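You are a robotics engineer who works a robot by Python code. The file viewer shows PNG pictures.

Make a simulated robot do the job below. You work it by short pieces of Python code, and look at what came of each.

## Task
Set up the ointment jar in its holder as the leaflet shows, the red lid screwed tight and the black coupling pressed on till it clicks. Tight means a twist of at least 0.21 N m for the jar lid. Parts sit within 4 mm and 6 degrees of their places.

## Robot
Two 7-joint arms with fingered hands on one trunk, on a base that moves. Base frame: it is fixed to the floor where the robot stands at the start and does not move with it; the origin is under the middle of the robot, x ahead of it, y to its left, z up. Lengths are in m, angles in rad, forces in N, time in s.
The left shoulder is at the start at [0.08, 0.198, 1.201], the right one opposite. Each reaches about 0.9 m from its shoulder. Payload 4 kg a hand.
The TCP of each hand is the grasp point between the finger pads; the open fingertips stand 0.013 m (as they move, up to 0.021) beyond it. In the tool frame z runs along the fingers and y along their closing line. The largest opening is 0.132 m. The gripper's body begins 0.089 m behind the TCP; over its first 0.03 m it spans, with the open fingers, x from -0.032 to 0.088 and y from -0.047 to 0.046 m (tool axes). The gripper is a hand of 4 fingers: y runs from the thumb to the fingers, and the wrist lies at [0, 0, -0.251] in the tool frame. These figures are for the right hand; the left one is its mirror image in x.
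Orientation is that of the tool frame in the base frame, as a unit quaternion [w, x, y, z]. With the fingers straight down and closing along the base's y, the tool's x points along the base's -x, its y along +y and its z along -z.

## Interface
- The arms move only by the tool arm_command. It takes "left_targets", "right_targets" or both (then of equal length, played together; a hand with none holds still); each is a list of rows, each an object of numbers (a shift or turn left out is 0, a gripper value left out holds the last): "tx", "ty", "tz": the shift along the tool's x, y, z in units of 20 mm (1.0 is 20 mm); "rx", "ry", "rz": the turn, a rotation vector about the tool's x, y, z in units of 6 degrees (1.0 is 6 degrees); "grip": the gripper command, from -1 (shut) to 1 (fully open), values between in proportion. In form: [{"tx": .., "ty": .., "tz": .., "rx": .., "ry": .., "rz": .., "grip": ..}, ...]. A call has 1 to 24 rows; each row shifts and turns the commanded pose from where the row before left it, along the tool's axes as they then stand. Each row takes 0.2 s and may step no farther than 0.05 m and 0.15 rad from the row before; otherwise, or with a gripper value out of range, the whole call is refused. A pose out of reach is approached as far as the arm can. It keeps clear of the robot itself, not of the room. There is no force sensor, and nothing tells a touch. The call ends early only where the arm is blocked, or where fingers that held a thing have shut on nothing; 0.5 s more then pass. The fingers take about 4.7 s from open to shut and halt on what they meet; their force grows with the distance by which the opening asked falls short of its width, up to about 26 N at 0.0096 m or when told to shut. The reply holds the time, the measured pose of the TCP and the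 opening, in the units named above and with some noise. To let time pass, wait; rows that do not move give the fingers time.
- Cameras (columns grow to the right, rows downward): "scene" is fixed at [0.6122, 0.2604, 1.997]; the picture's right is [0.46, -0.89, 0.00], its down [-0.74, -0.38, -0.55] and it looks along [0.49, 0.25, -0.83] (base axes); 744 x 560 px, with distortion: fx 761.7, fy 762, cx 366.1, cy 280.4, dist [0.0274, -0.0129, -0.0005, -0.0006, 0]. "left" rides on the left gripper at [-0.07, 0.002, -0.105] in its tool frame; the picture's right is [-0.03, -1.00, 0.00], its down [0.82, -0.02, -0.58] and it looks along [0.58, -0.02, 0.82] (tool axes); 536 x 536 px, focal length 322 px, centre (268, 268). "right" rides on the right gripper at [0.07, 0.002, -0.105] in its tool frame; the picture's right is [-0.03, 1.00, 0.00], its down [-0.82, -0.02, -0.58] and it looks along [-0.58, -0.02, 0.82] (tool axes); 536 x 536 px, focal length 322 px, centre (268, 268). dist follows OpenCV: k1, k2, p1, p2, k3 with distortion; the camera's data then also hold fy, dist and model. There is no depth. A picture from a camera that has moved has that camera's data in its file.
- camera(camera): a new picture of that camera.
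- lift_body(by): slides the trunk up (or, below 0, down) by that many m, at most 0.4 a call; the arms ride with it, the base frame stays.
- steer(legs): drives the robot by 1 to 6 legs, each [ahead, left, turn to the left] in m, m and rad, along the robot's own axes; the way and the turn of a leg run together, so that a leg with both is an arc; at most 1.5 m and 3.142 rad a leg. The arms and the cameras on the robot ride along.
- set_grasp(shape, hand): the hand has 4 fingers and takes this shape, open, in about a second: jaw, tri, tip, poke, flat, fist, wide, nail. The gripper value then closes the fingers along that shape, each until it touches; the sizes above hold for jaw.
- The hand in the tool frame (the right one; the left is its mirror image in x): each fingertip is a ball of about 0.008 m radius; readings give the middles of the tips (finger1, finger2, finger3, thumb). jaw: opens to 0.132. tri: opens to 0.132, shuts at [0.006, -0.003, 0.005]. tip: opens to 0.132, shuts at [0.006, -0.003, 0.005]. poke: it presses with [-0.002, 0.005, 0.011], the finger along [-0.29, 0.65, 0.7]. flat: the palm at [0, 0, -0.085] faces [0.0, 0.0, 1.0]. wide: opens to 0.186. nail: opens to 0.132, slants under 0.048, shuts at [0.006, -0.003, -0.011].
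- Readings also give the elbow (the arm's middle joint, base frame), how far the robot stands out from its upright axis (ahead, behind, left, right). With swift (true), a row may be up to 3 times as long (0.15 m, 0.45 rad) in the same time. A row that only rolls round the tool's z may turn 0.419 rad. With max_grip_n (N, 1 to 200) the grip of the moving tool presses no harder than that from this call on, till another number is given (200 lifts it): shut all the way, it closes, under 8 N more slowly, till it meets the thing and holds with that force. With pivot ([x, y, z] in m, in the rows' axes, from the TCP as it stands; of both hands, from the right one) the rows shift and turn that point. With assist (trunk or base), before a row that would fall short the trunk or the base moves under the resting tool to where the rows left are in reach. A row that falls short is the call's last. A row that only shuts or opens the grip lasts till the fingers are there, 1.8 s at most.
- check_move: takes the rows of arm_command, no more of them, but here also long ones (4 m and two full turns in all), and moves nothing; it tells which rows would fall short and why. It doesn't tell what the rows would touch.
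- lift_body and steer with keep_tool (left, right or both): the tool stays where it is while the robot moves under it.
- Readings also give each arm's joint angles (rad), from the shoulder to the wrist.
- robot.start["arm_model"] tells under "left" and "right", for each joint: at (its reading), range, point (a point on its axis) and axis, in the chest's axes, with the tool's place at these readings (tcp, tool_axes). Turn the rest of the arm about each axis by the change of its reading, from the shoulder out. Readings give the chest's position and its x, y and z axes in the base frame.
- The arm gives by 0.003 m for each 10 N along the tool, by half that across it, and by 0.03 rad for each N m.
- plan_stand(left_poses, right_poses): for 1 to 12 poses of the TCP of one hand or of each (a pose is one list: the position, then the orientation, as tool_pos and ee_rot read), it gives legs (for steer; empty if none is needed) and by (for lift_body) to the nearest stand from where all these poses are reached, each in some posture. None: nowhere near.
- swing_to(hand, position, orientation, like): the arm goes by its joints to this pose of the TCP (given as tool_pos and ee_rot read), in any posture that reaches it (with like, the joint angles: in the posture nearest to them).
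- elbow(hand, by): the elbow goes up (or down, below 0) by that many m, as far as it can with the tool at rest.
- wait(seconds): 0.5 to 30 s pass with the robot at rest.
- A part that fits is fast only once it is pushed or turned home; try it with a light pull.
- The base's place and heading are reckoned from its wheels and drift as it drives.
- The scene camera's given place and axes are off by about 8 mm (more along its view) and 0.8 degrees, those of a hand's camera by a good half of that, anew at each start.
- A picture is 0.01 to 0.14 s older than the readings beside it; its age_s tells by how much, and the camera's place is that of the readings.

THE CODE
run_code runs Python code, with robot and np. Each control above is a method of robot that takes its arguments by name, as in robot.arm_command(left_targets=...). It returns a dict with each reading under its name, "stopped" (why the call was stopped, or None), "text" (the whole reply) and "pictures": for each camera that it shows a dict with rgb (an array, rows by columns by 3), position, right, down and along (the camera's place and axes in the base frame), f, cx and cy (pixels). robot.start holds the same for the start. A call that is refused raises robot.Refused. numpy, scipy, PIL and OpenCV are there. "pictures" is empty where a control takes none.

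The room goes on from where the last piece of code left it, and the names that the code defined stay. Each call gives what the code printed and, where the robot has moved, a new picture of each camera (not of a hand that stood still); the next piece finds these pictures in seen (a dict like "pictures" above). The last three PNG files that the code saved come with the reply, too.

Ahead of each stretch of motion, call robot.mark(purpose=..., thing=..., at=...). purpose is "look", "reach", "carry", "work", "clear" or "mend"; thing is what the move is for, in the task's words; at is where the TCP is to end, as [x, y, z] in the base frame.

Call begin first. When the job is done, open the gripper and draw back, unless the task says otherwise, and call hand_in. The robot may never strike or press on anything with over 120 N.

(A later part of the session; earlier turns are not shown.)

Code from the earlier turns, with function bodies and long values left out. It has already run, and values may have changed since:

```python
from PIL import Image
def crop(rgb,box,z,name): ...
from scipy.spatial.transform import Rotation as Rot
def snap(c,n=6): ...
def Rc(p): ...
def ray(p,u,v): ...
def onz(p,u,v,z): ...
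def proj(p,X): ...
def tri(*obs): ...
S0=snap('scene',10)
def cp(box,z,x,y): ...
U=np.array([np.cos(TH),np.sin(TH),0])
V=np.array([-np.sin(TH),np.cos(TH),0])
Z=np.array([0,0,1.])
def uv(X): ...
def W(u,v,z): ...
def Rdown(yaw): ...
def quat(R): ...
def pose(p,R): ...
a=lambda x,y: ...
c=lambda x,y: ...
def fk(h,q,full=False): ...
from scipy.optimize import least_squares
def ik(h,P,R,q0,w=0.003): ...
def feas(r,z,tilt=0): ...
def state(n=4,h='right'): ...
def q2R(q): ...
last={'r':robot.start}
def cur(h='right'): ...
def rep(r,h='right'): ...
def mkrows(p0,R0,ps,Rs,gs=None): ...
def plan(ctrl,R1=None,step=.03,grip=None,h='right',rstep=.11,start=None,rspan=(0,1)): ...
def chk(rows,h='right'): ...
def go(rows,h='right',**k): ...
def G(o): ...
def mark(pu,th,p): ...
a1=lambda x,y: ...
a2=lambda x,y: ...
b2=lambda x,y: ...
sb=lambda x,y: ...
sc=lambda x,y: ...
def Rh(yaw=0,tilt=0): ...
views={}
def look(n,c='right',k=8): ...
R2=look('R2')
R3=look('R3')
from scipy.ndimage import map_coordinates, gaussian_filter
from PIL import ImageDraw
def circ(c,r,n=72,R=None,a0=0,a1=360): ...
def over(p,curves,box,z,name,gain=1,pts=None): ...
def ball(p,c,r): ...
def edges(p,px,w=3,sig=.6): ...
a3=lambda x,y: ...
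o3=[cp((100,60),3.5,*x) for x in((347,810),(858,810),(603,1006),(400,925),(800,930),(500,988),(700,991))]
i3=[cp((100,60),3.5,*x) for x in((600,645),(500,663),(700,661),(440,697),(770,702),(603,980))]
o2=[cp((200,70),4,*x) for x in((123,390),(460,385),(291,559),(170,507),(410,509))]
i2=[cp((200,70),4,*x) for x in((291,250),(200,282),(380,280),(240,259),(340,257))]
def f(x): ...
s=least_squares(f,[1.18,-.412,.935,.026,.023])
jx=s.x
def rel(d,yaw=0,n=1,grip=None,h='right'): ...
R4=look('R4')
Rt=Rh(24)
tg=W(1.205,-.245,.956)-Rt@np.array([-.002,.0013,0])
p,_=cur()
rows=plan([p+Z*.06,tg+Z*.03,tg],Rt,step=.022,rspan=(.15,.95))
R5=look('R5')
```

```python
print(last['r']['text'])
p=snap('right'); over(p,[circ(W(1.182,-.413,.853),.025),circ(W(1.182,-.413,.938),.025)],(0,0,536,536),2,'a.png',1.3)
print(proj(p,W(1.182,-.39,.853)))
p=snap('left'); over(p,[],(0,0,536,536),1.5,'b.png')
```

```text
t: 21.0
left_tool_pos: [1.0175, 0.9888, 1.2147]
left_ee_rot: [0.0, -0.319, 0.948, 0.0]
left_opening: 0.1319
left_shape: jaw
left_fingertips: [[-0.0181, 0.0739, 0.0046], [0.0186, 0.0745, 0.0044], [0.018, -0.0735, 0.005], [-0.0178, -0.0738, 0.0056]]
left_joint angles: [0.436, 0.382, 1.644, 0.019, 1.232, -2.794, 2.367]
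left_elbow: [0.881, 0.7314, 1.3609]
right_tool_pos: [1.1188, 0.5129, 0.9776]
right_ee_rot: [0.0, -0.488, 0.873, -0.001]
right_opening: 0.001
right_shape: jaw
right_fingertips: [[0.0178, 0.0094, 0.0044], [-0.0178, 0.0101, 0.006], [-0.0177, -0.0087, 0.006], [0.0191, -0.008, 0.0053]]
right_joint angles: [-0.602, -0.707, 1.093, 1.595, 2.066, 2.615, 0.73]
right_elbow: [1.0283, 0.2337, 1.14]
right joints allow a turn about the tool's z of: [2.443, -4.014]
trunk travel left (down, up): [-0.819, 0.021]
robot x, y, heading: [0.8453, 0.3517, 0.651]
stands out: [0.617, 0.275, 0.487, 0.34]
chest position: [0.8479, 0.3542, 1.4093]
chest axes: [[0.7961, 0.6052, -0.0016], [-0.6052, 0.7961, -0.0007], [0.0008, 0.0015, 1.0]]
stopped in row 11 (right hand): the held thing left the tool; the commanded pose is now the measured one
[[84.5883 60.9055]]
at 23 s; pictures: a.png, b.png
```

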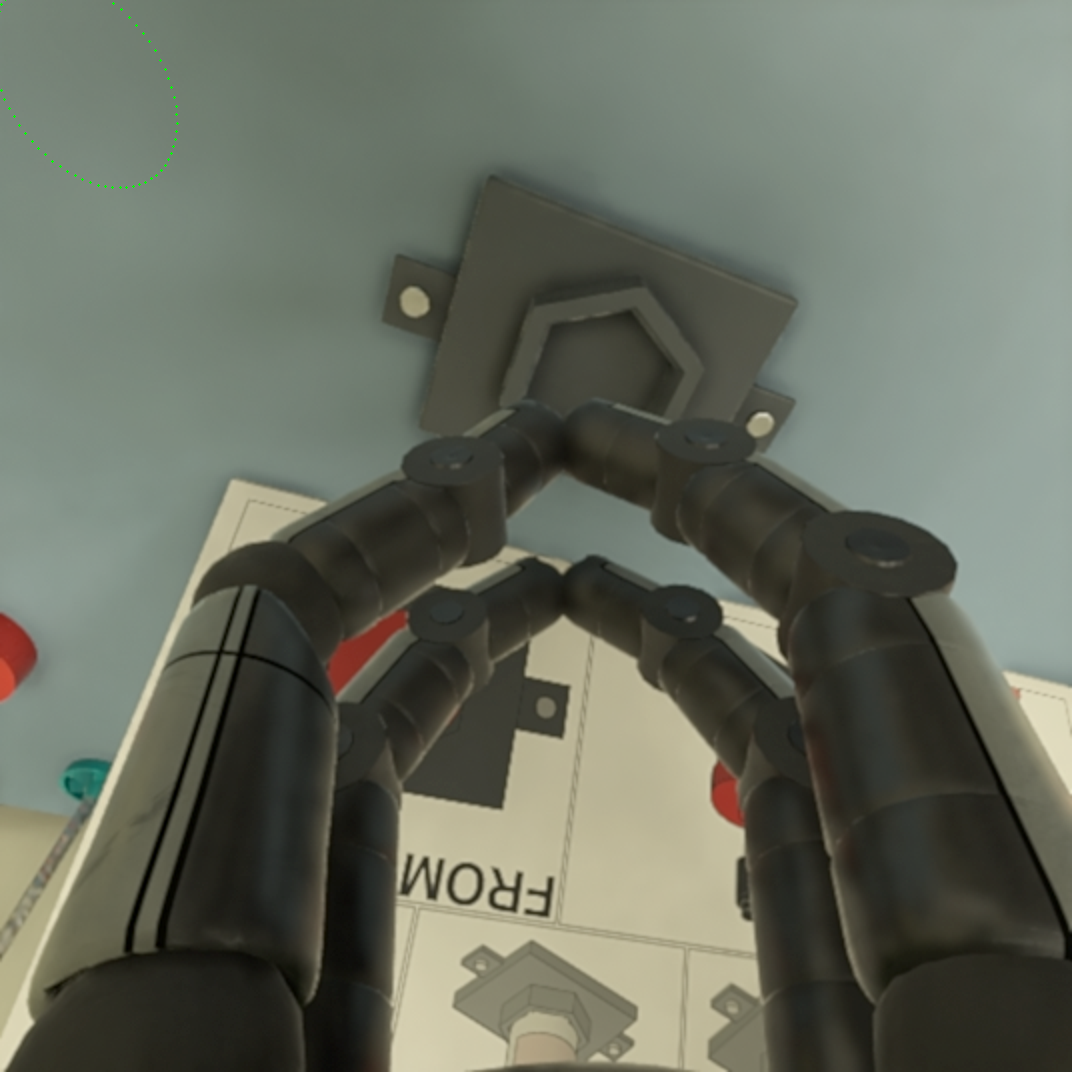

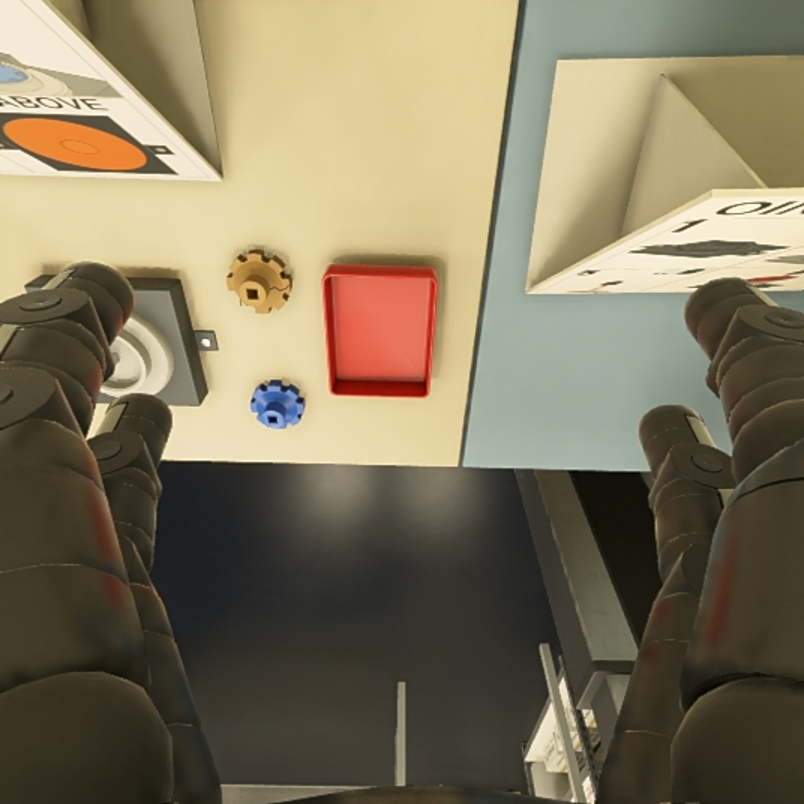

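```python
tg=W(1.19,-.40,1.03); mark('mend','ointment jar',tg)
p,_=cur()
go(plan([p+Z*.045,tg],Rh(0),step=.025,grip=G(.09)))
R6=look('R6')
```

```text
t 25.1 stop None uvz [ 1.1899 -0.4014  1.0284] ypr [-0.01  0.18  0.54] open 0.0913 q [-0.101, -1.084, 1.351, 1.747, 2.004, 2.7, 0.532] chest [0.8475, 0.3537, 1.4143]
R6 cam in tool [ 0.0694  0.001  -0.1056] [-0.578  -0.0174  0.8159]
at 25 s; pictures: scene, right
```

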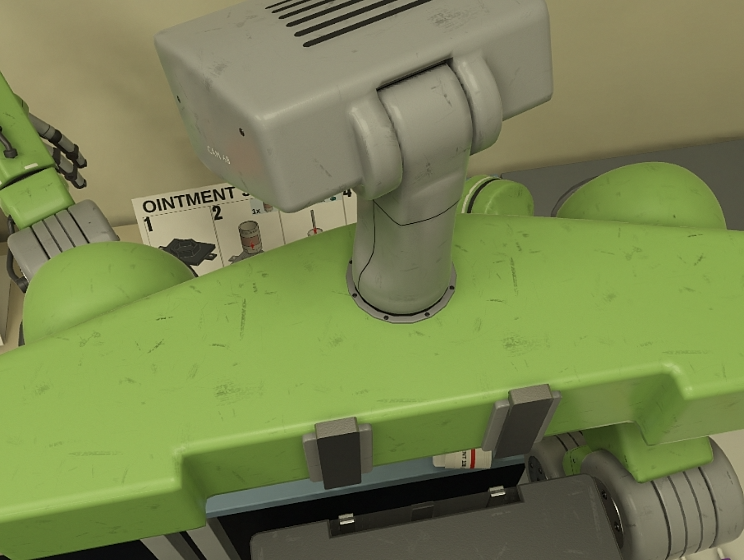

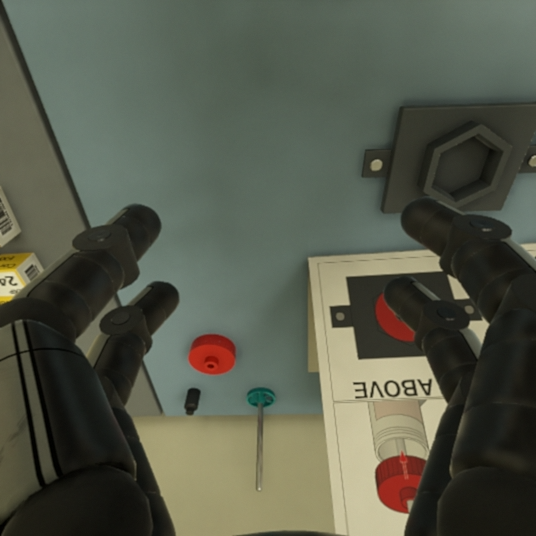

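```python
old=seen['scene']['rgb']
t=robot.camera(camera='scene'); print(t['text'],t['taken'])
crop(t['pictures']['scene']['rgb'],(380,420,560,520),6,'b.png')
crop(old,(380,420,560,520),6,'a.png')
print(uv(onz(S0,462,455,.877)))
```

```text
taken 
[ 1.0373 -0.38    0.877 ]
at 25 s; pictures: b.png, a.png
```

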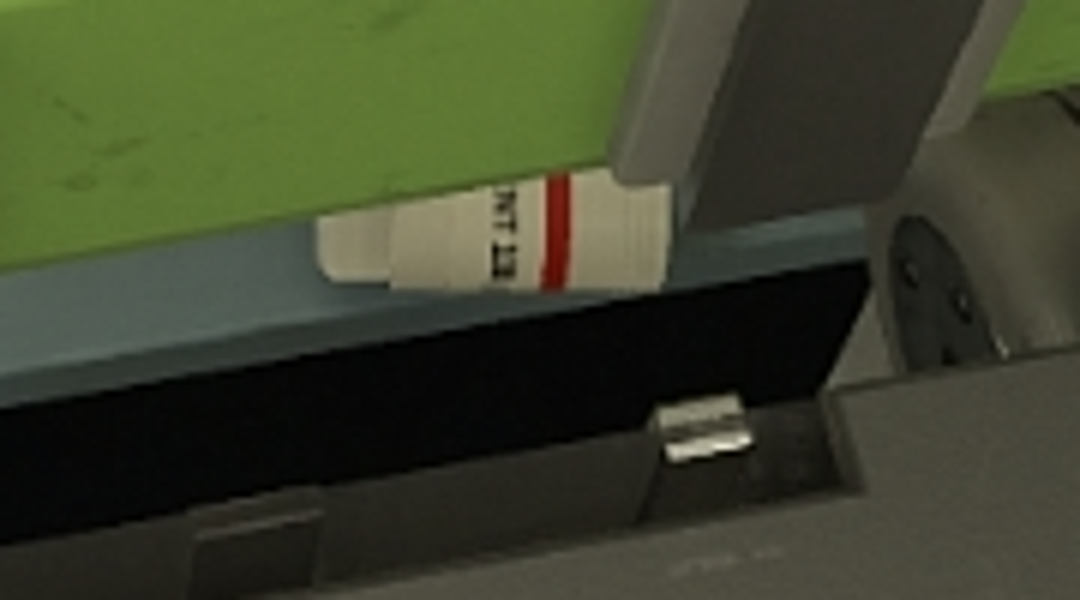

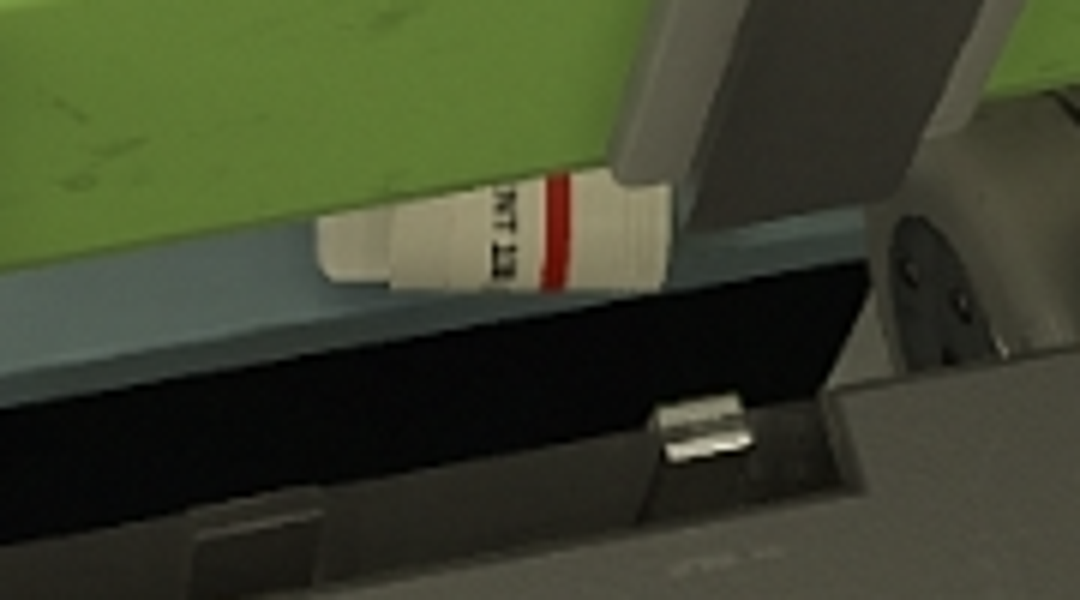

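```python
S3=snap('scene',8)
sj=lambda x,y:(S0,)+cp((380,420),6,x,y)
o,d1=ray(*sj(392,289)); _,d2=ray(*sj(660,291))
n=np.cross(d1,d2); n/=np.linalg.norm(n); n*=np.sign(n@U)
ends=[]
for d in(d1,d2):
    oo=o+n*.025; ends.append(oo+d*(.876-oo[2])/d[2]); print(uv(ends[-1]))
ax=ends[1]-ends[0]; print('len',np.linalg.norm(ax)); ax/=np.linalg.norm(ax); print(uv(ax), np.degrees(np.arctan2(-ax@V,-ax@U)))
print('edge',uv(onz(*sj(0,374),.851)),uv(onz(*sj(330,311),.851)),uv(onz(*sj(860,212),.851)),'foot',uv(onz(*sj(317,230),.895)))
Rj=np.array([np.cross(ax,Z),Z,ax]).T
over(S3,[circ(e,.025,R=Rj) for e in ends],(380,420,560,520),6,'a.png',1.3)
jc=ends[1]-ax*.036+W(.007,.012,0); jc[2]=.880; print(uv(jc))
yaw=np.degrees(np.arctan2(-ax@V,-ax@U))
p,_=cur()
rows=plan([jc+Z*.13+U*.02,jc+Z*.06,jc],Rh(yaw),step=.04,rstep=.3,rspan=(0,.68),grip=G(.085)); print(len(rows)); chk(rows)
pp,RR=cur()
for w in rows:
    pp=pp+RR@np.array([w['tx'],w['ty'],w['tz']])*.02; RR=RR@Rot.from_rotvec(np.radians(6)*np.array([w['rx'],w['ry'],w['rz']])).as_matrix(); print(uv(pp),w['rz']*6)
def chest():
    r=last['r']; return np.array(r['chest position']),np.array(r['chest axes']).T
def ikw(P,R,q0,h='right'):
    c,A=chest(); return ik(h,A.T@(P-c),A.T@R,np.array(q0),w=.002)
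print(ikw(jc,Rh(yaw),R6['q']))
for y in(-30,0,30,60):
    Rf=Rh(y,90)@Rot.from_euler('z',180,degrees=True).as_matrix(); print(y,ikw(W(1.205,-.245,.91),Rf,[0,-1,.6,1.5,1.5,2,-2]))
```

```text
[ 1.0487 -0.3554  0.876 ]
[ 1.0364 -0.4225  0.876 ]
len 0.06819145555897949
[-0.1806 -0.9836  0.    ] 79.59743143685264
edge [ 1.0268 -0.25    0.851 ] [ 1.0282 -0.3368  0.851 ] [ 1.0302 -0.4789  0.851 ] foot [ 1.0344 -0.3315  0.895 ]
[ 1.0499 -0.375   0.88  ]
9
every row is in reach
right fingertips at the last pose, as now bent (base frame): [[1.024, 0.295, 0.875], [1.008, 0.327, 0.875], [1.103, 0.374, 0.875], [1.119, 0.341, 0.875]]
[ 1.1728 -0.3977  1.0256] -8.511479999999999
[ 1.1491 -0.3925  1.021 ] -11.8839
[ 1.1208 -0.3865  1.0139] -14.292840000000002
[ 1.0906 -0.3803  1.0029] -15.73818
[ 1.064  -0.3754  0.9832] -16.219920000000002
[ 1.0549 -0.375   0.952 ] -12.96312
[ 1.0514 -0.375   0.9224] 0.0
[ 1.0501 -0.375   0.8977] 0.0
[ 1.0499 -0.375   0.88  ] 0.0
(array([-0.5593, -1.1519,  0.6409,  2.033 ,  2.5585,  1.8452,  0.1597]), np.float64(4.969097983392815e-05))
-30 (array([-1.5016, -0.0499,  0.2424,  0.8742,  0.7553,  2.5829, -0.4999]), np.float64(7.942457632423938e-05))
0 (array([-1.6401, -0.464 ,  0.3191,  1.1954,  0.9469,  1.9994, -0.1406]), np.float64(5.666415830098809e-05))
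30 (array([-0.3102, -0.5683, -0.1906,  1.6926,  2.8623, -0.7891, -0.9805]), np.float64(0.037635604657426776))
60 (array([ 0.3033, -0.7505,  0.5879,  1.0974,  2.2065, -1.6658, -0.1438]), np.float64(0.00020934479306245886))
at 25 s; pictures: scene, a.png
```

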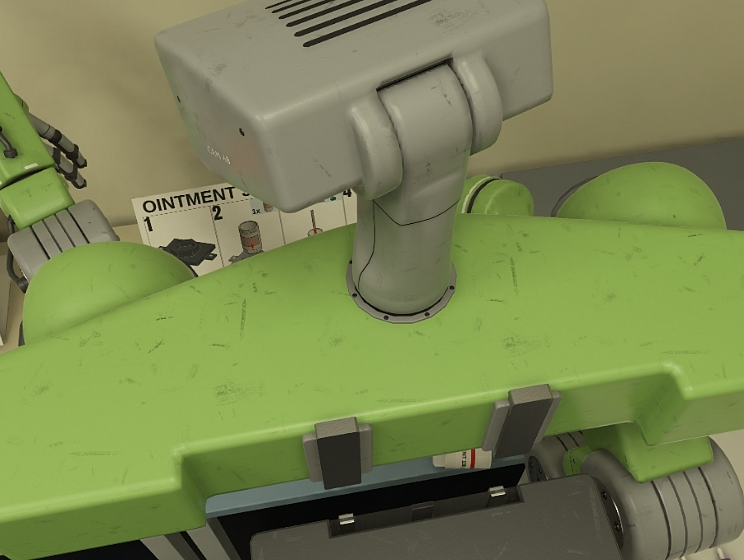

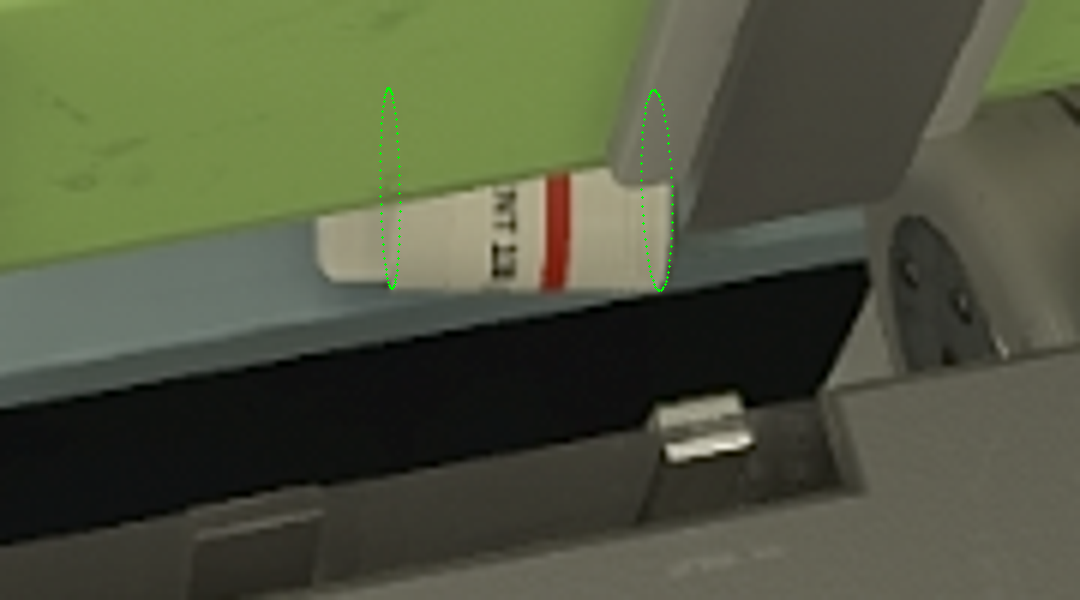

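```python
jc=ends[1]-ax*.029+W(.004,.012,0); jc[2]=.882
mark('mend','ointment jar',jc)
rows=plan([jc+Z*.12+U*.01,jc+Z*.06,jc],Rh(yaw),step=.036,rstep=.3,rspan=(0,.68))
try: go(rows)
except robot.Refused as e:
    print(e); go(rows,swift=True)
R7=look('R7',k=2); print(R7['tips'])
```

```text
row 2 steps farther than a row can; nothing moved
t 27.3 stop None uvz [ 1.0463 -0.3834  0.8817] ypr [79.4   0.27 -0.44] open 0.0913 q [-0.543, -0.942, 0.239, 2.302, 2.499, 1.948, 0.094] chest [0.8472, 0.3525, 1.4099]
R7 cam in tool [ 0.0694  0.0024 -0.104 ] [-0.5775 -0.0131  0.8163]
[[ 0.0186  0.053   0.005 ]
 [-0.0184  0.0527  0.005 ]
 [-0.0184 -0.0534  0.0045]
 [ 0.0192 -0.0535  0.0048]]
at 27 s; pictures: scene, right
```

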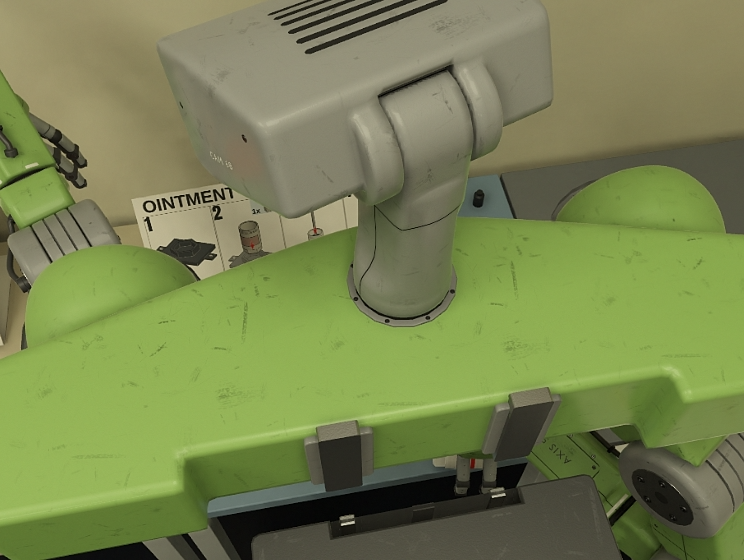

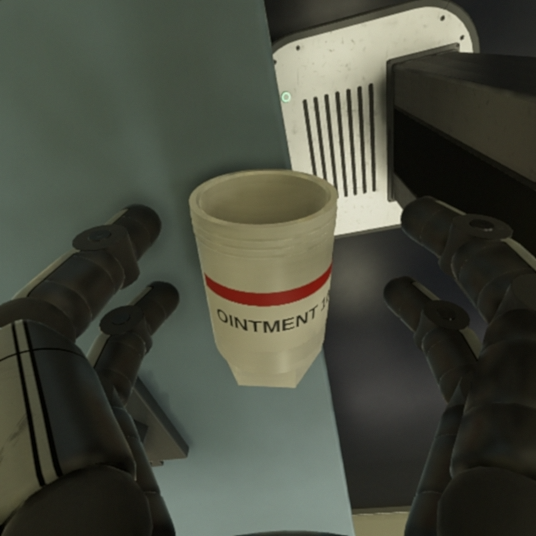

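```python
over(R7,[],(120,150,380,480),4,'a.png',1.5)
over(R6,[],(290,90,536,280),5.5,'b.png',1.6)
over(R2,[],(290,90,536,280),5.5,'c.png',1.6)
```

```text
at 27 s; pictures: a.png, b.png, c.png
```

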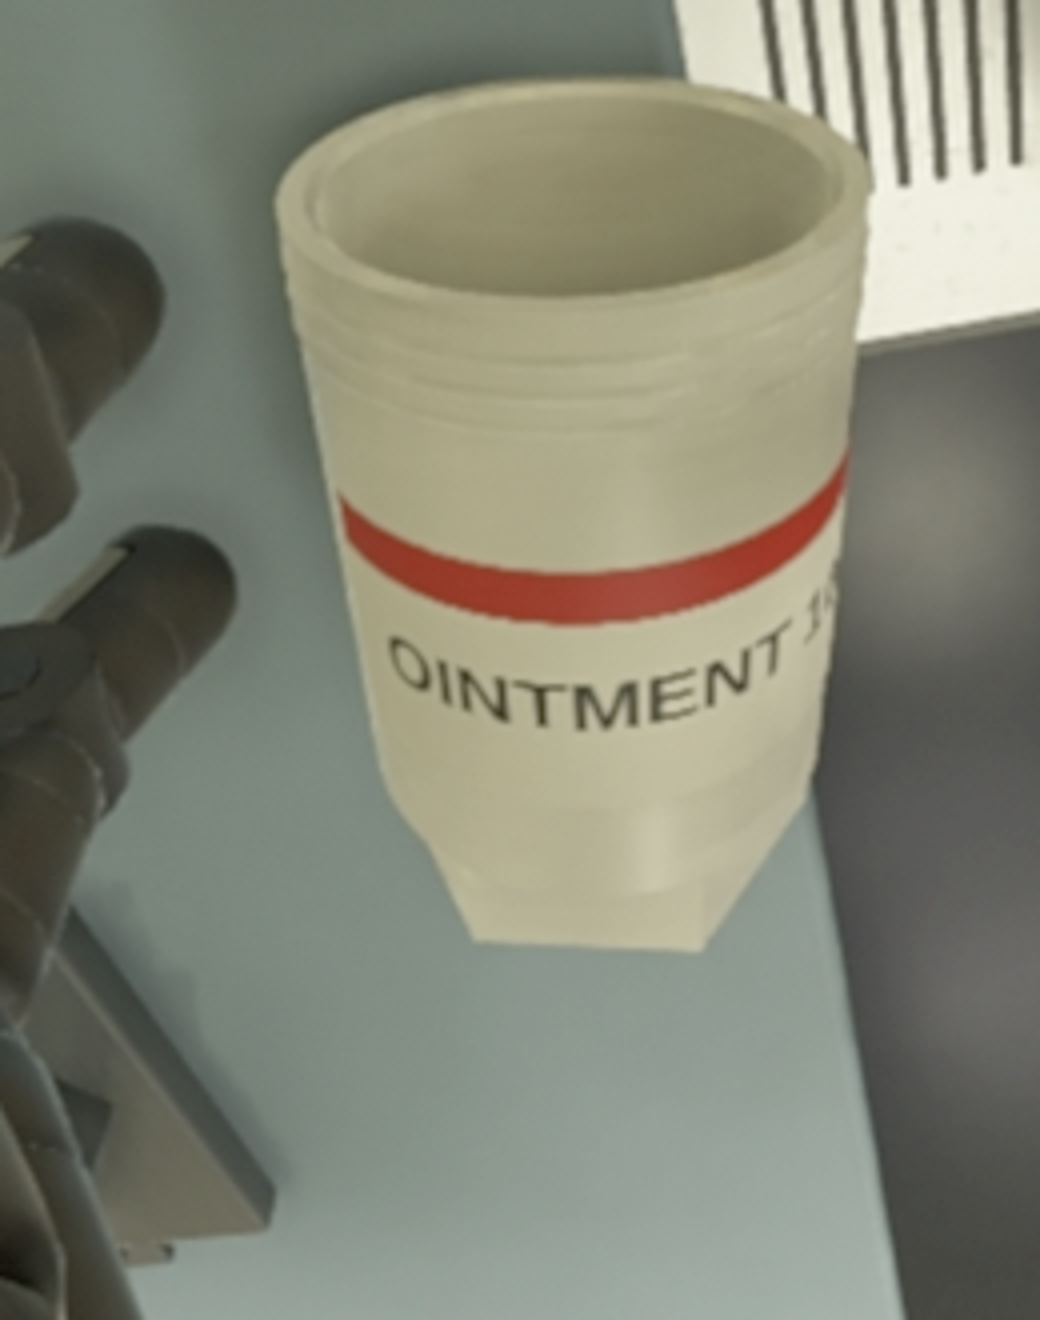

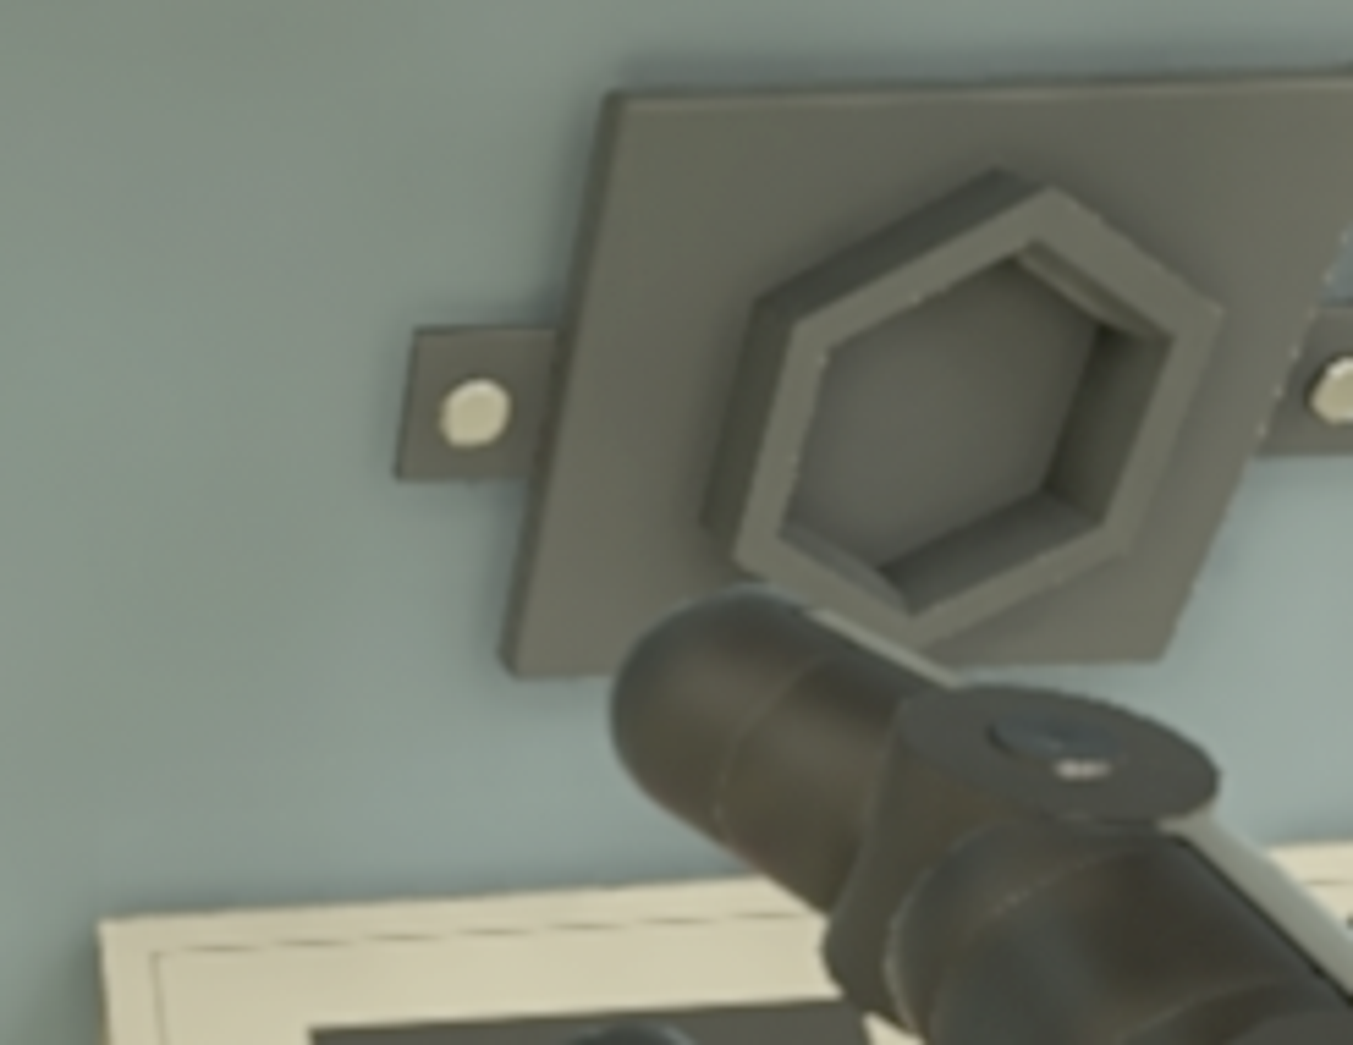

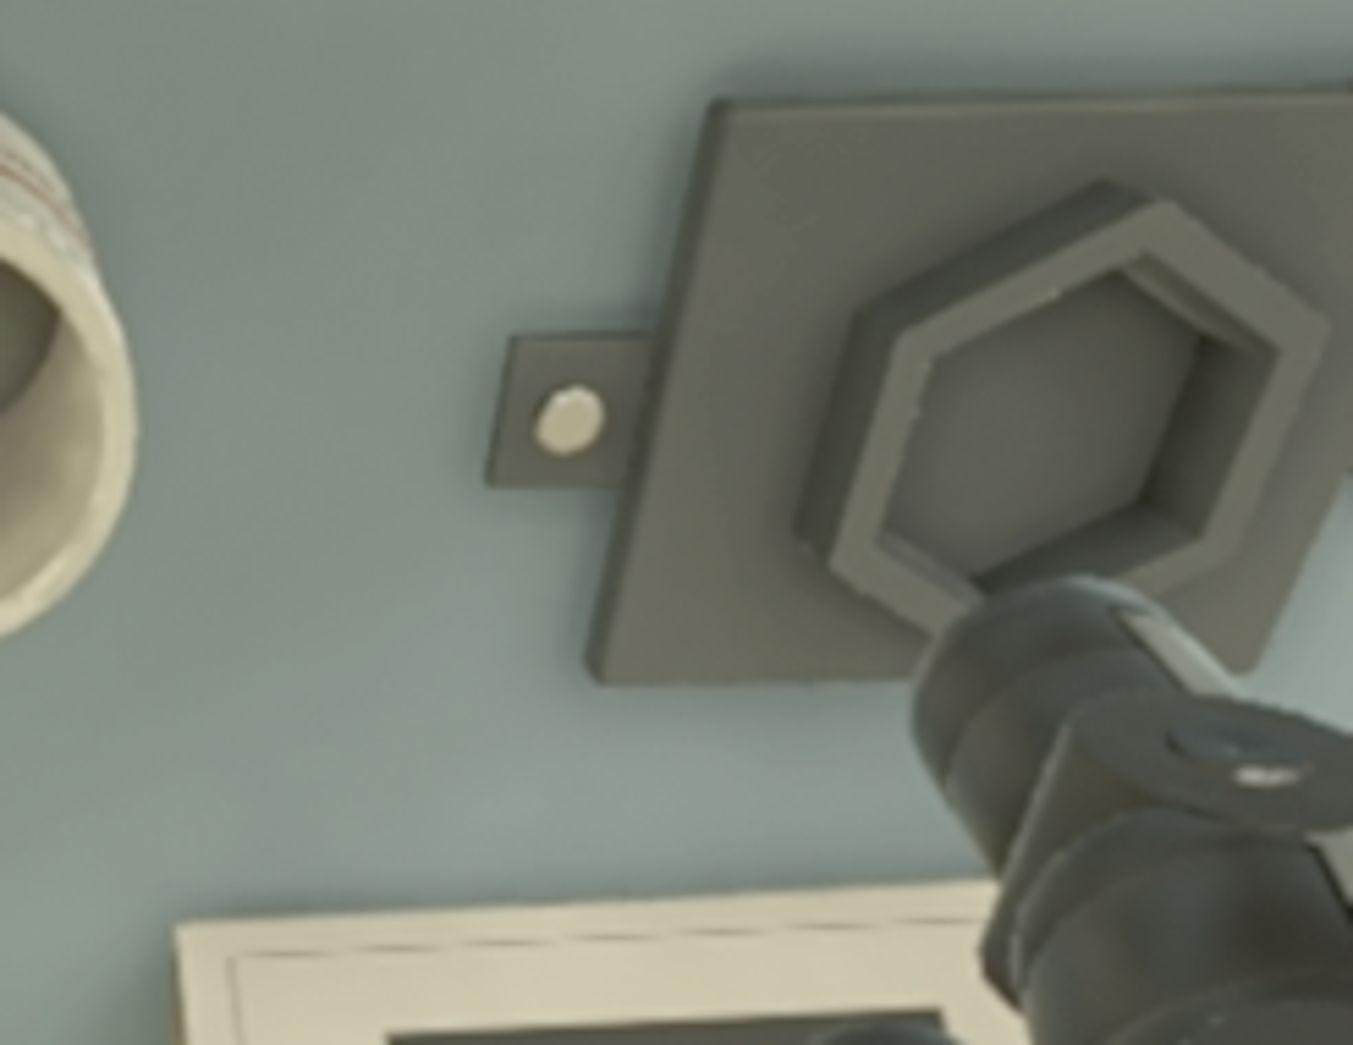

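```python
CP0=np.array([.070,.0016,-.1046])
CR0=Rot.from_matrix([v['R'].T@Rc(v) for v in views.values()]).mean().as_matrix()
def corr(v,m,d=np.zeros(6)):
    # tool pose from camera reading and tcp reading, plus per-view delta; then true mount
    Ra=Rc(v)@CR0.T; Rt=Rot.from_matrix([Ra,v['R']]).mean().as_matrix(); pt=.5*(v['position']-Rt@CP0)+.5*v['tcp']
    Rt=Rot.from_rotvec(d[3:]).as_matrix()@Rt; pt=pt+d[:3]
    Rk=Rt@Rot.from_rotvec(m[3:6]).as_matrix()@CR0
    p=dict(v); p.update(position=pt+Rt@(CP0+m[:3]),right=Rk[:,0],down=Rk[:,1],along=Rk[:,2],tcp=pt,R=Rt,f=v['f']*(1+m[6])); return p
OBS=[]
def add(v,box,z,**k):
    for n,xy in k.items(): OBS.append((v,n,cp(box,z,*xy)))
add('R6',(290,90),5.5,o180=(1053,186),o120=(1223,310),o240=(795,326),o300=(732,558),i180=(1037,239),i120=(1174,338),i60=(1103,525),i0=(911,616),i300=(778,536),i240=(828,352),b180=(998,168),b240=(753,299),b300=(701,520),f60=(1045,489),f0=(874,572),f120=(1100,322),pfr=(517,678),pfl=(1162,657),pnr=(620,98),sr=(477,413),Leaf=(99,921))
add('R2',(290,90),5.5,o180=(1165,198),o120=(1331,322),o240=(899,337),o300=(829,566),i180=(1148,252),i120=(1281,351),i60=(1203,537),i300=(876,543),i240=(932,361),b180=(1103,179),b240=(853,310),b300=(795,530),f60=(1138,501),f120=(1203,336),pfr=(602,685),pfl=(1254,670),pnr=(728,106),sr=(572,421),Leaf=(175,928))
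add('R5',(130,60),4,o180=(774,331),o120=(890,494),o240=(549,373),o300=(481,570),i180=(752,374),i120=(849,505),i240=(582,409),b180=(760,312),b240=(550,352),pnr=(459,117),pnl=(1076,364),pfr=(319,617),sr=(309,365),sl=(1002,610),tn=(610,628),tf=(605,940))
add('R7',(120,150),4,pnl=(268,1229),gnl=(276,1190))
add('R3',(100,60),3.5,Leaf=(833,1000))
add('R2',(170,310),5,Hole=(258,279),Coup=(146,511),Tip=(497,899))
over(R3,[],(160,330,420,536),5,'a.png',1.5); over(R6,[],(170,310,370,536),5,'b.png',1.5); over(R5,[],(0,220,300,420),4,'c.png',1.3)
```

```text
at 27 s; pictures: a.png, b.png, c.png
```

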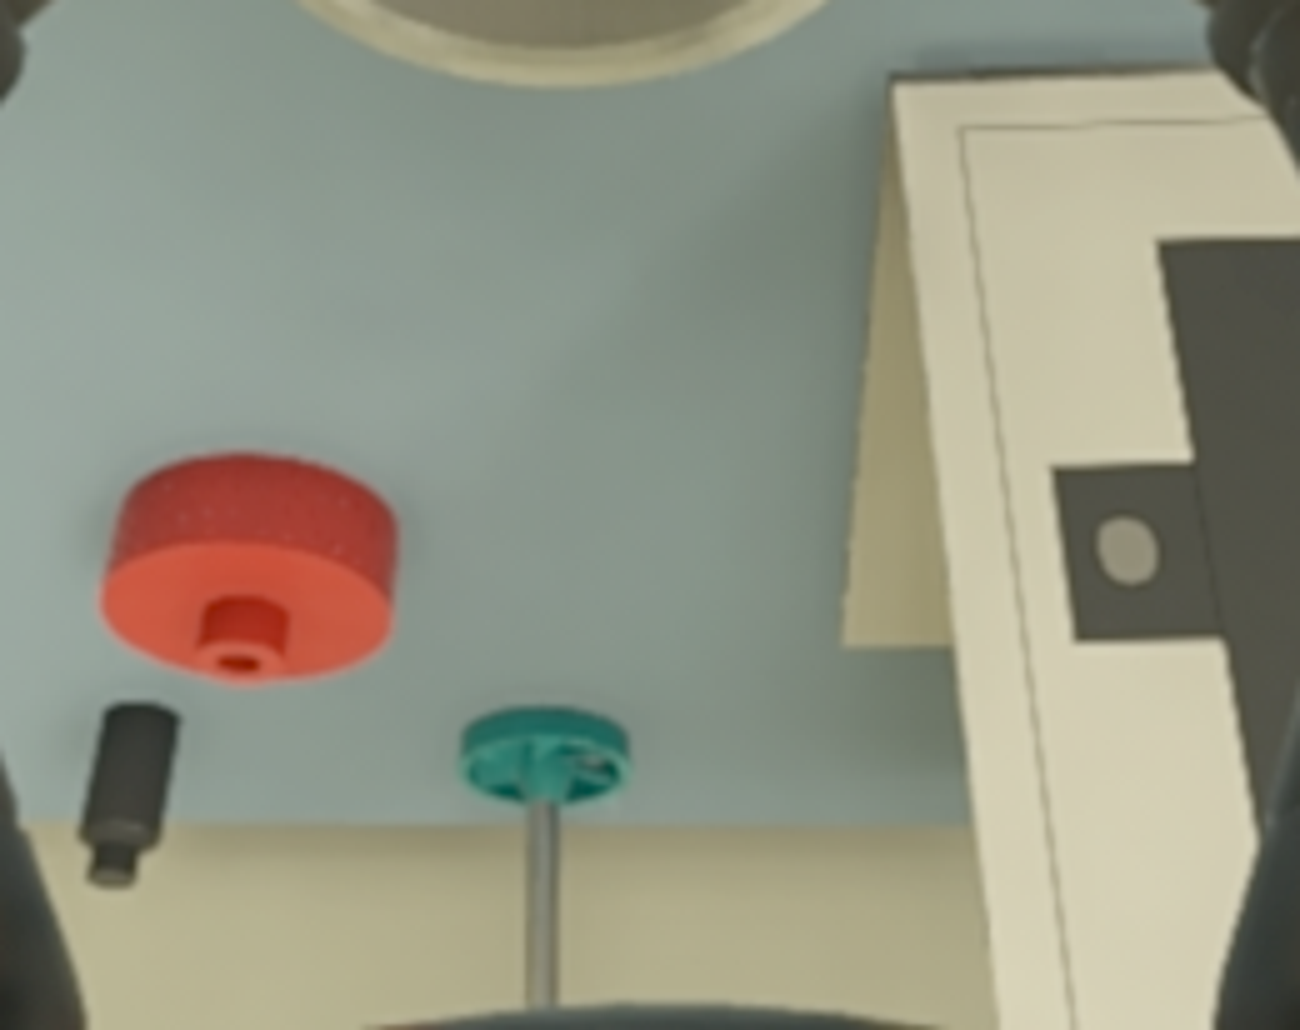

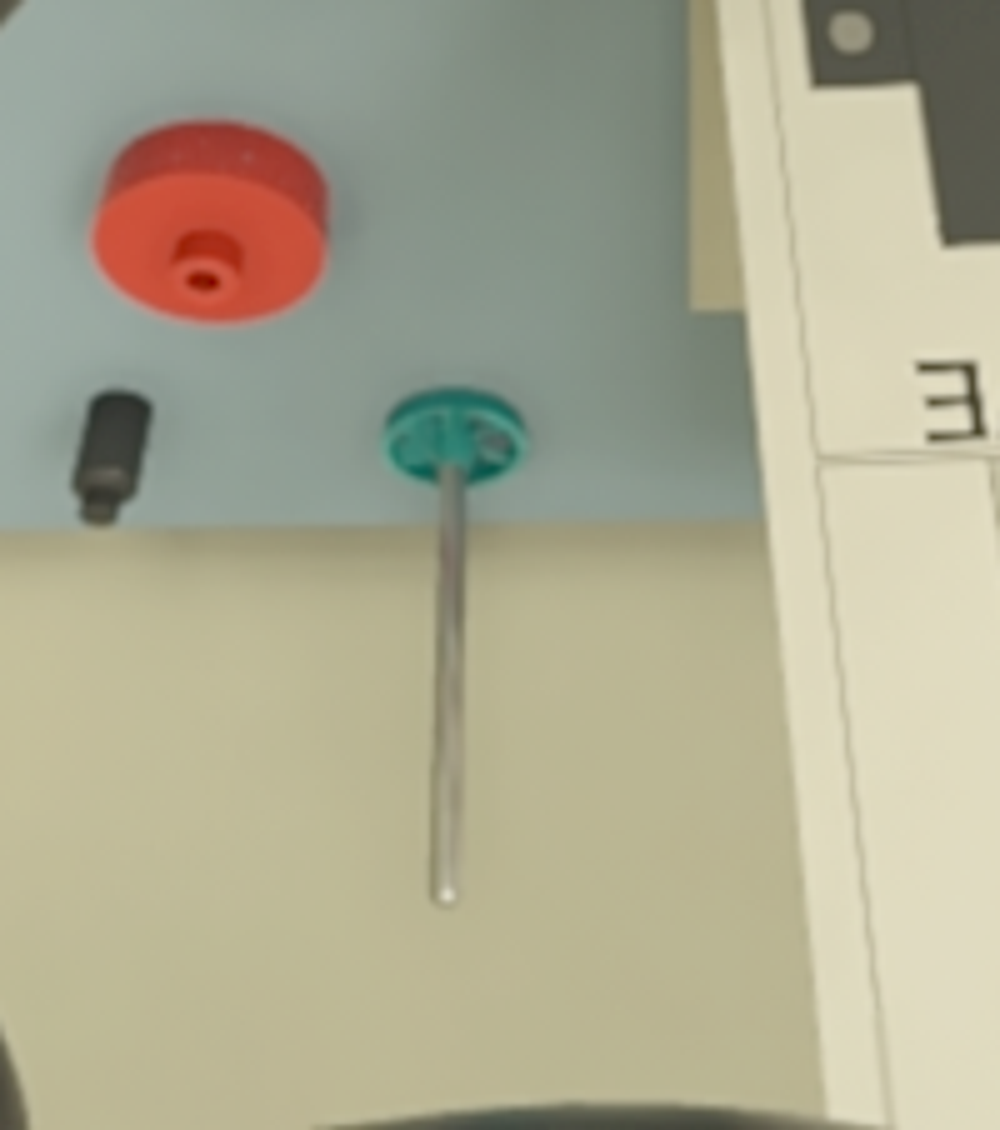

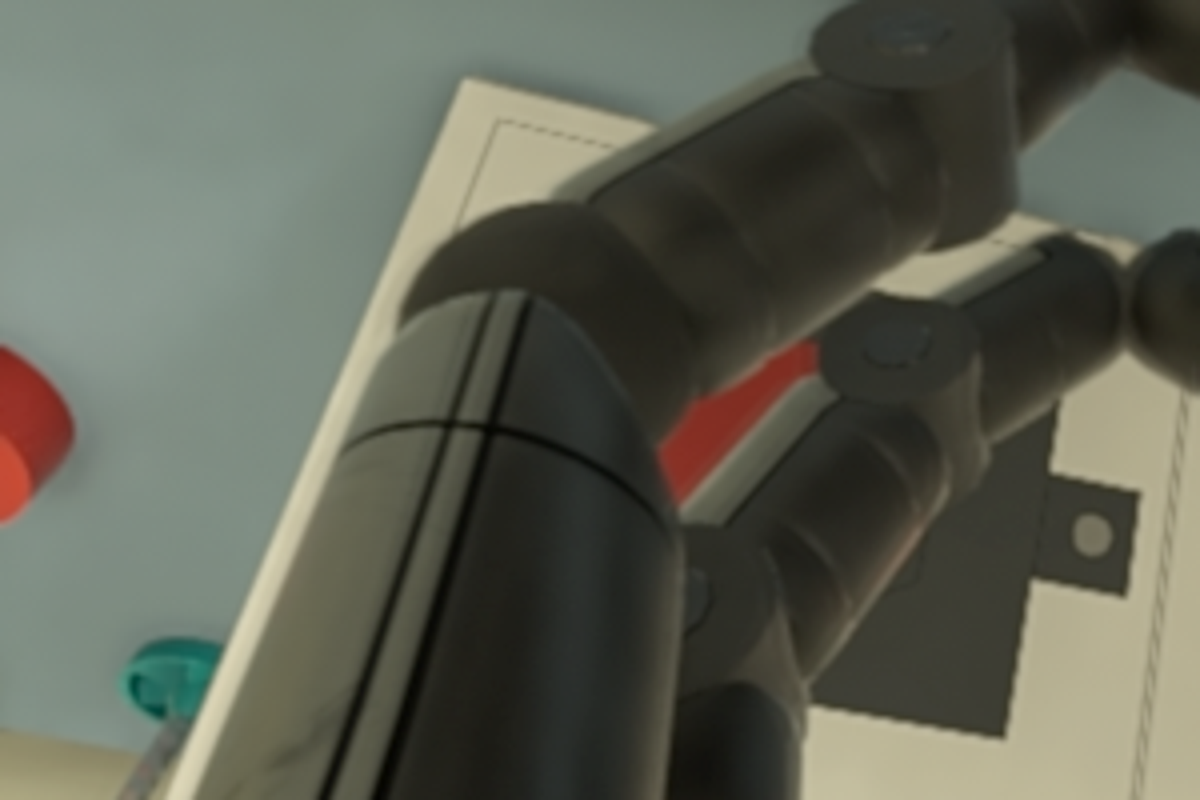

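```python
add('R3',(160,330),5,Hole=(239,663),Coup=(111,878),Dot1=(1128,551),Disc=(546,769))
add('R6',(170,310),5,Hole=(203,280),Coup=(98,514),Tip=(445,898),Dot1=(850,32),Disc=(456,445))
add('R2',(170,310),5,Dot1=(922,37),Disc=(501,447))
add('R5',(0,220),4,Leaf=(464,77))
LM=dict(Leaf=[1.3,-.367,.856],Hole=[1.443,-.484,.877],Coup=[1.54,-.525,.88],Tip=[1.545,-.428,.98],Dot1=[1.34,-.35,.92],Disc=[1.545,-.428,.86])
H0=np.array([1.205,-.245,0,.852,.045,.055,.86,.034,.026,.877,.068,.857])
def hpt(n,H):
    hu,hv,ya,z0,a,b,z1,Ro,Ri,z2,s,z3=H
    if n[0] in 'oibf':
        an=np.radians(float(n[1:])); r=Ro if n[0] in 'ob' else Ri; x,y,z=r*np.cos(an),r*np.sin(an),(z2 if n[0] in 'oi' else z1)
    elif n[0] in 'pg': x,y,z=(a if n[1]=='f' else -a),(b if n[2]=='l' else -b),(z1 if n[0]=='p' else z0)
    else: x,y,z=0,(s if n[1]=='l' else -s),z3
    return W(hu+x*np.cos(ya)-y*np.sin(ya),hv+x*np.sin(ya)+y*np.cos(ya),z)
def bundle(show=True):
    global M,H,CV,LMf
    vs=sorted({o[0] for o in OBS}); ls=list(LM)
    x0=np.r_[np.zeros(7),H0,np.ravel([LM[l] for l in ls]),np.zeros(6*len(vs))]; k=19+3*len(ls)
    def un(x): return x[:7],x[7:19],dict(zip(ls,x[19:k].reshape(-1,3))),dict(zip(vs,x[k:].reshape(-1,6)))
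    def f(x):
        m,Hh,L,D=un(x); cv={v:corr(views[v],m,D[v]) for v in vs}; r=[]
        for v,n,px in OBS:
            p=cv[v]; s=.5
            if n in L: X=W(*L[n])
            elif n[0]=='t': X=p['tcp']+p['R']@(p['tips'][[0,3]] if n=='tn' else p['tips'][[1,2]]).mean(0); s=1.5
            else: X=hpt(n,Hh); s=.9 if n[0] in 'pg' else .55
            r+=list((proj(p,X)[0]-px)/s)
        return np.r_[r,m/[.005,.005,.005,.008,.008,.008,.003],np.ravel([d/[.0005,.0005,.0005,.002,.002,.002] for d in D.values()]),(L['Tip']-L['Disc'])[:2]/.0005,np.ravel([(L[l]-LM[l])/.05 for l in ls])]
    s=least_squares(f,x0,x_scale=.001,loss='soft_l1',f_scale=2); M,H,LMf,D=un(s.x); sd=np.sqrt(np.diag(np.linalg.pinv(s.jac.T@s.jac)))
    CV={v:corr(views[v],M,D.get(v,np.zeros(6))) for v in views if v[0]=='R'}
    if show:
        print('M',M,'\nsd',sd[:7],'\nH',H,'\nsd',sd[7:19]); print(LMf); print({v:D[v] for v in vs[-6:]})
        res=s.fun[:2*len(OBS)].reshape(-1,2); print('rms',res.std(),[(o[:2],r.round(1)) for o,r in zip(OBS,res) if abs(r).max()>2.2])
bundle()
# lying jar
p=CV['R7']; q=lambda x,y:cp((120,150),4,x,y)
def jf(x):
    c=W(x[0],x[1],x[2]); a=-(np.cos(x[3])*U+np.sin(x[3])*V); r=x[4]; res=[]
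    for xy in((305,380),(335,530),(380,750),(853,400),(838,590),(815,760)):
        o,d=ray(p,*q(*xy)); n=np.cross(d,a); res.append(abs((c-o)@n)/np.linalg.norm(n)-r)
    for xy in((276,205),(871,180),(575,74),(400,106),(750,92)):
        o,d=ray(p,*q(*xy)); X=o+d*((c-o)@a)/(d@a); res.append(.6*(np.linalg.norm(X-c)-r))
    return np.r_[res,(x[2]-H[3]-r)]
s=least_squares(jf,[1.045,-.41,.877,1.39,.025],x_scale=.001); print(s.x,np.degrees(s.x[3]),s.fun)
print('mouth in tool',p['R'].T@(W(*s.x[:3])-p['tcp']),p['R'].T@(-(np.cos(s.x[3])*U+np.sin(s.x[3])*V)))
def f(x):
    c=W(*x[:3]);return [np.linalg.norm(onz(p,*q,x[2])-c)-r for p,l,r in((CV['R3'],o3,x[3]),(CV['R3'],i3,x[4]),(CV['R2'],o2,x[3]),(CV['R2'],i2,x[4])) for q in l]
s2=least_squares(f,[1.18,-.412,.935,.026,.023]);print(s2.x,np.abs(s2.fun).max())
```

```text
M [ 0.003  -0.0036  0.002   0.0087 -0.0026  0.0036 -0.0012] 
sd [0.0013 0.0006 0.0017 0.0027 0.004  0.0043 0.0029] 
H [ 1.2075 -0.2465  0.0003  0.8492  0.0445  0.0546  0.8573  0.0347  0.0277
  0.8727  0.0675  0.8545] 
sd [0.0012 0.001  0.0047 0.0025 0.0003 0.0004 0.0024 0.0002 0.0002 0.0024
 0.0004 0.0025]
{'Leaf': array([ 1.3029, -0.3689,  0.8518]), 'Hole': array([ 1.4468, -0.4867,  0.8745]), 'Coup': array([ 1.542 , -0.5284,  0.8796]), 'Tip': array([ 1.5534, -0.4287,  0.9716]), 'Dot1': array([ 1.3324, -0.3433,  0.9095]), 'Disc': array([ 1.5534, -0.4286,  0.853 ])}
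{'R2': array([ 0.0008,  0.0001, -0.0002, -0.0003, -0.0011,  0.0001]), 'R3': array([-0.0004,  0.0001, -0.    , -0.    ,  0.0003,  0.0003]), 'R5': array([-0.0002,  0.0001, -0.0001,  0.0003,  0.001 ,  0.0001]), 'R6': array([-0.0004, -0.0004,  0.0002, -0.0005, -0.0001,  0.0001]), 'R7': array([ 0.0002,  0.0001,  0.0001,  0.0004, -0.0001, -0.0009])}
rms 0.9661726045859569 [(('R6', 'f120'), array([ 3.4, -4.2])), (('R2', 'f120'), array([ 3. , -4.8]))]
[ 1.0468 -0.4123  0.8754  1.3932  0.0262] 79.82374550890796 [ 0.0002  0.0001 -0.0002  0.0001  0.0004 -0.0004 -0.0001 -0.0001  0.0003
 -0.0003 -0.0001  0.    ]
mouth in tool [ 0.0285 -0.006   0.0063] [ 1.     -0.0076  0.0043]
[ 1.182  -0.4179  0.934   0.026   0.0223] 0.0004522138896505615
at 27 s; pictures: none, as the robot has not moved
```

```python
OBS[:]=[o for o in OBS if o[1]!='f120']
mark('mend','ointment jar',W(1.053,-.384,.880))
go([dict(ty=-.0033/.02,tz=.001/.02,grip=G(.07)),dict(ty=-.0033/.02,tz=.0008/.02),dict(grip=G(.045))],max_grip_n=200)
R8=look('R8',k=4); print(R8['tips'])
over(R8,[],(140,150,420,420),4,'a.png',1.4)
```

```text
t 29.1 stop None uvz [ 1.0511 -0.3832  0.8804] ypr [79.4   0.17 -0.38] open 0.0474 q [-0.499, -0.93, 0.248, 2.29, 2.494, 1.955, 0.047] chest [0.8471, 0.3527, 1.4099]
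R8 cam in tool [ 0.0694 -0.0005 -0.1049] [-0.5762 -0.0147  0.8172]
[[ 0.0187  0.0299  0.0053]
 [-0.0182  0.0311  0.0058]
 [-0.0182 -0.0302  0.005 ]
 [ 0.0189 -0.0314  0.0056]]
at 29 s; pictures: scene, right, a.png
```

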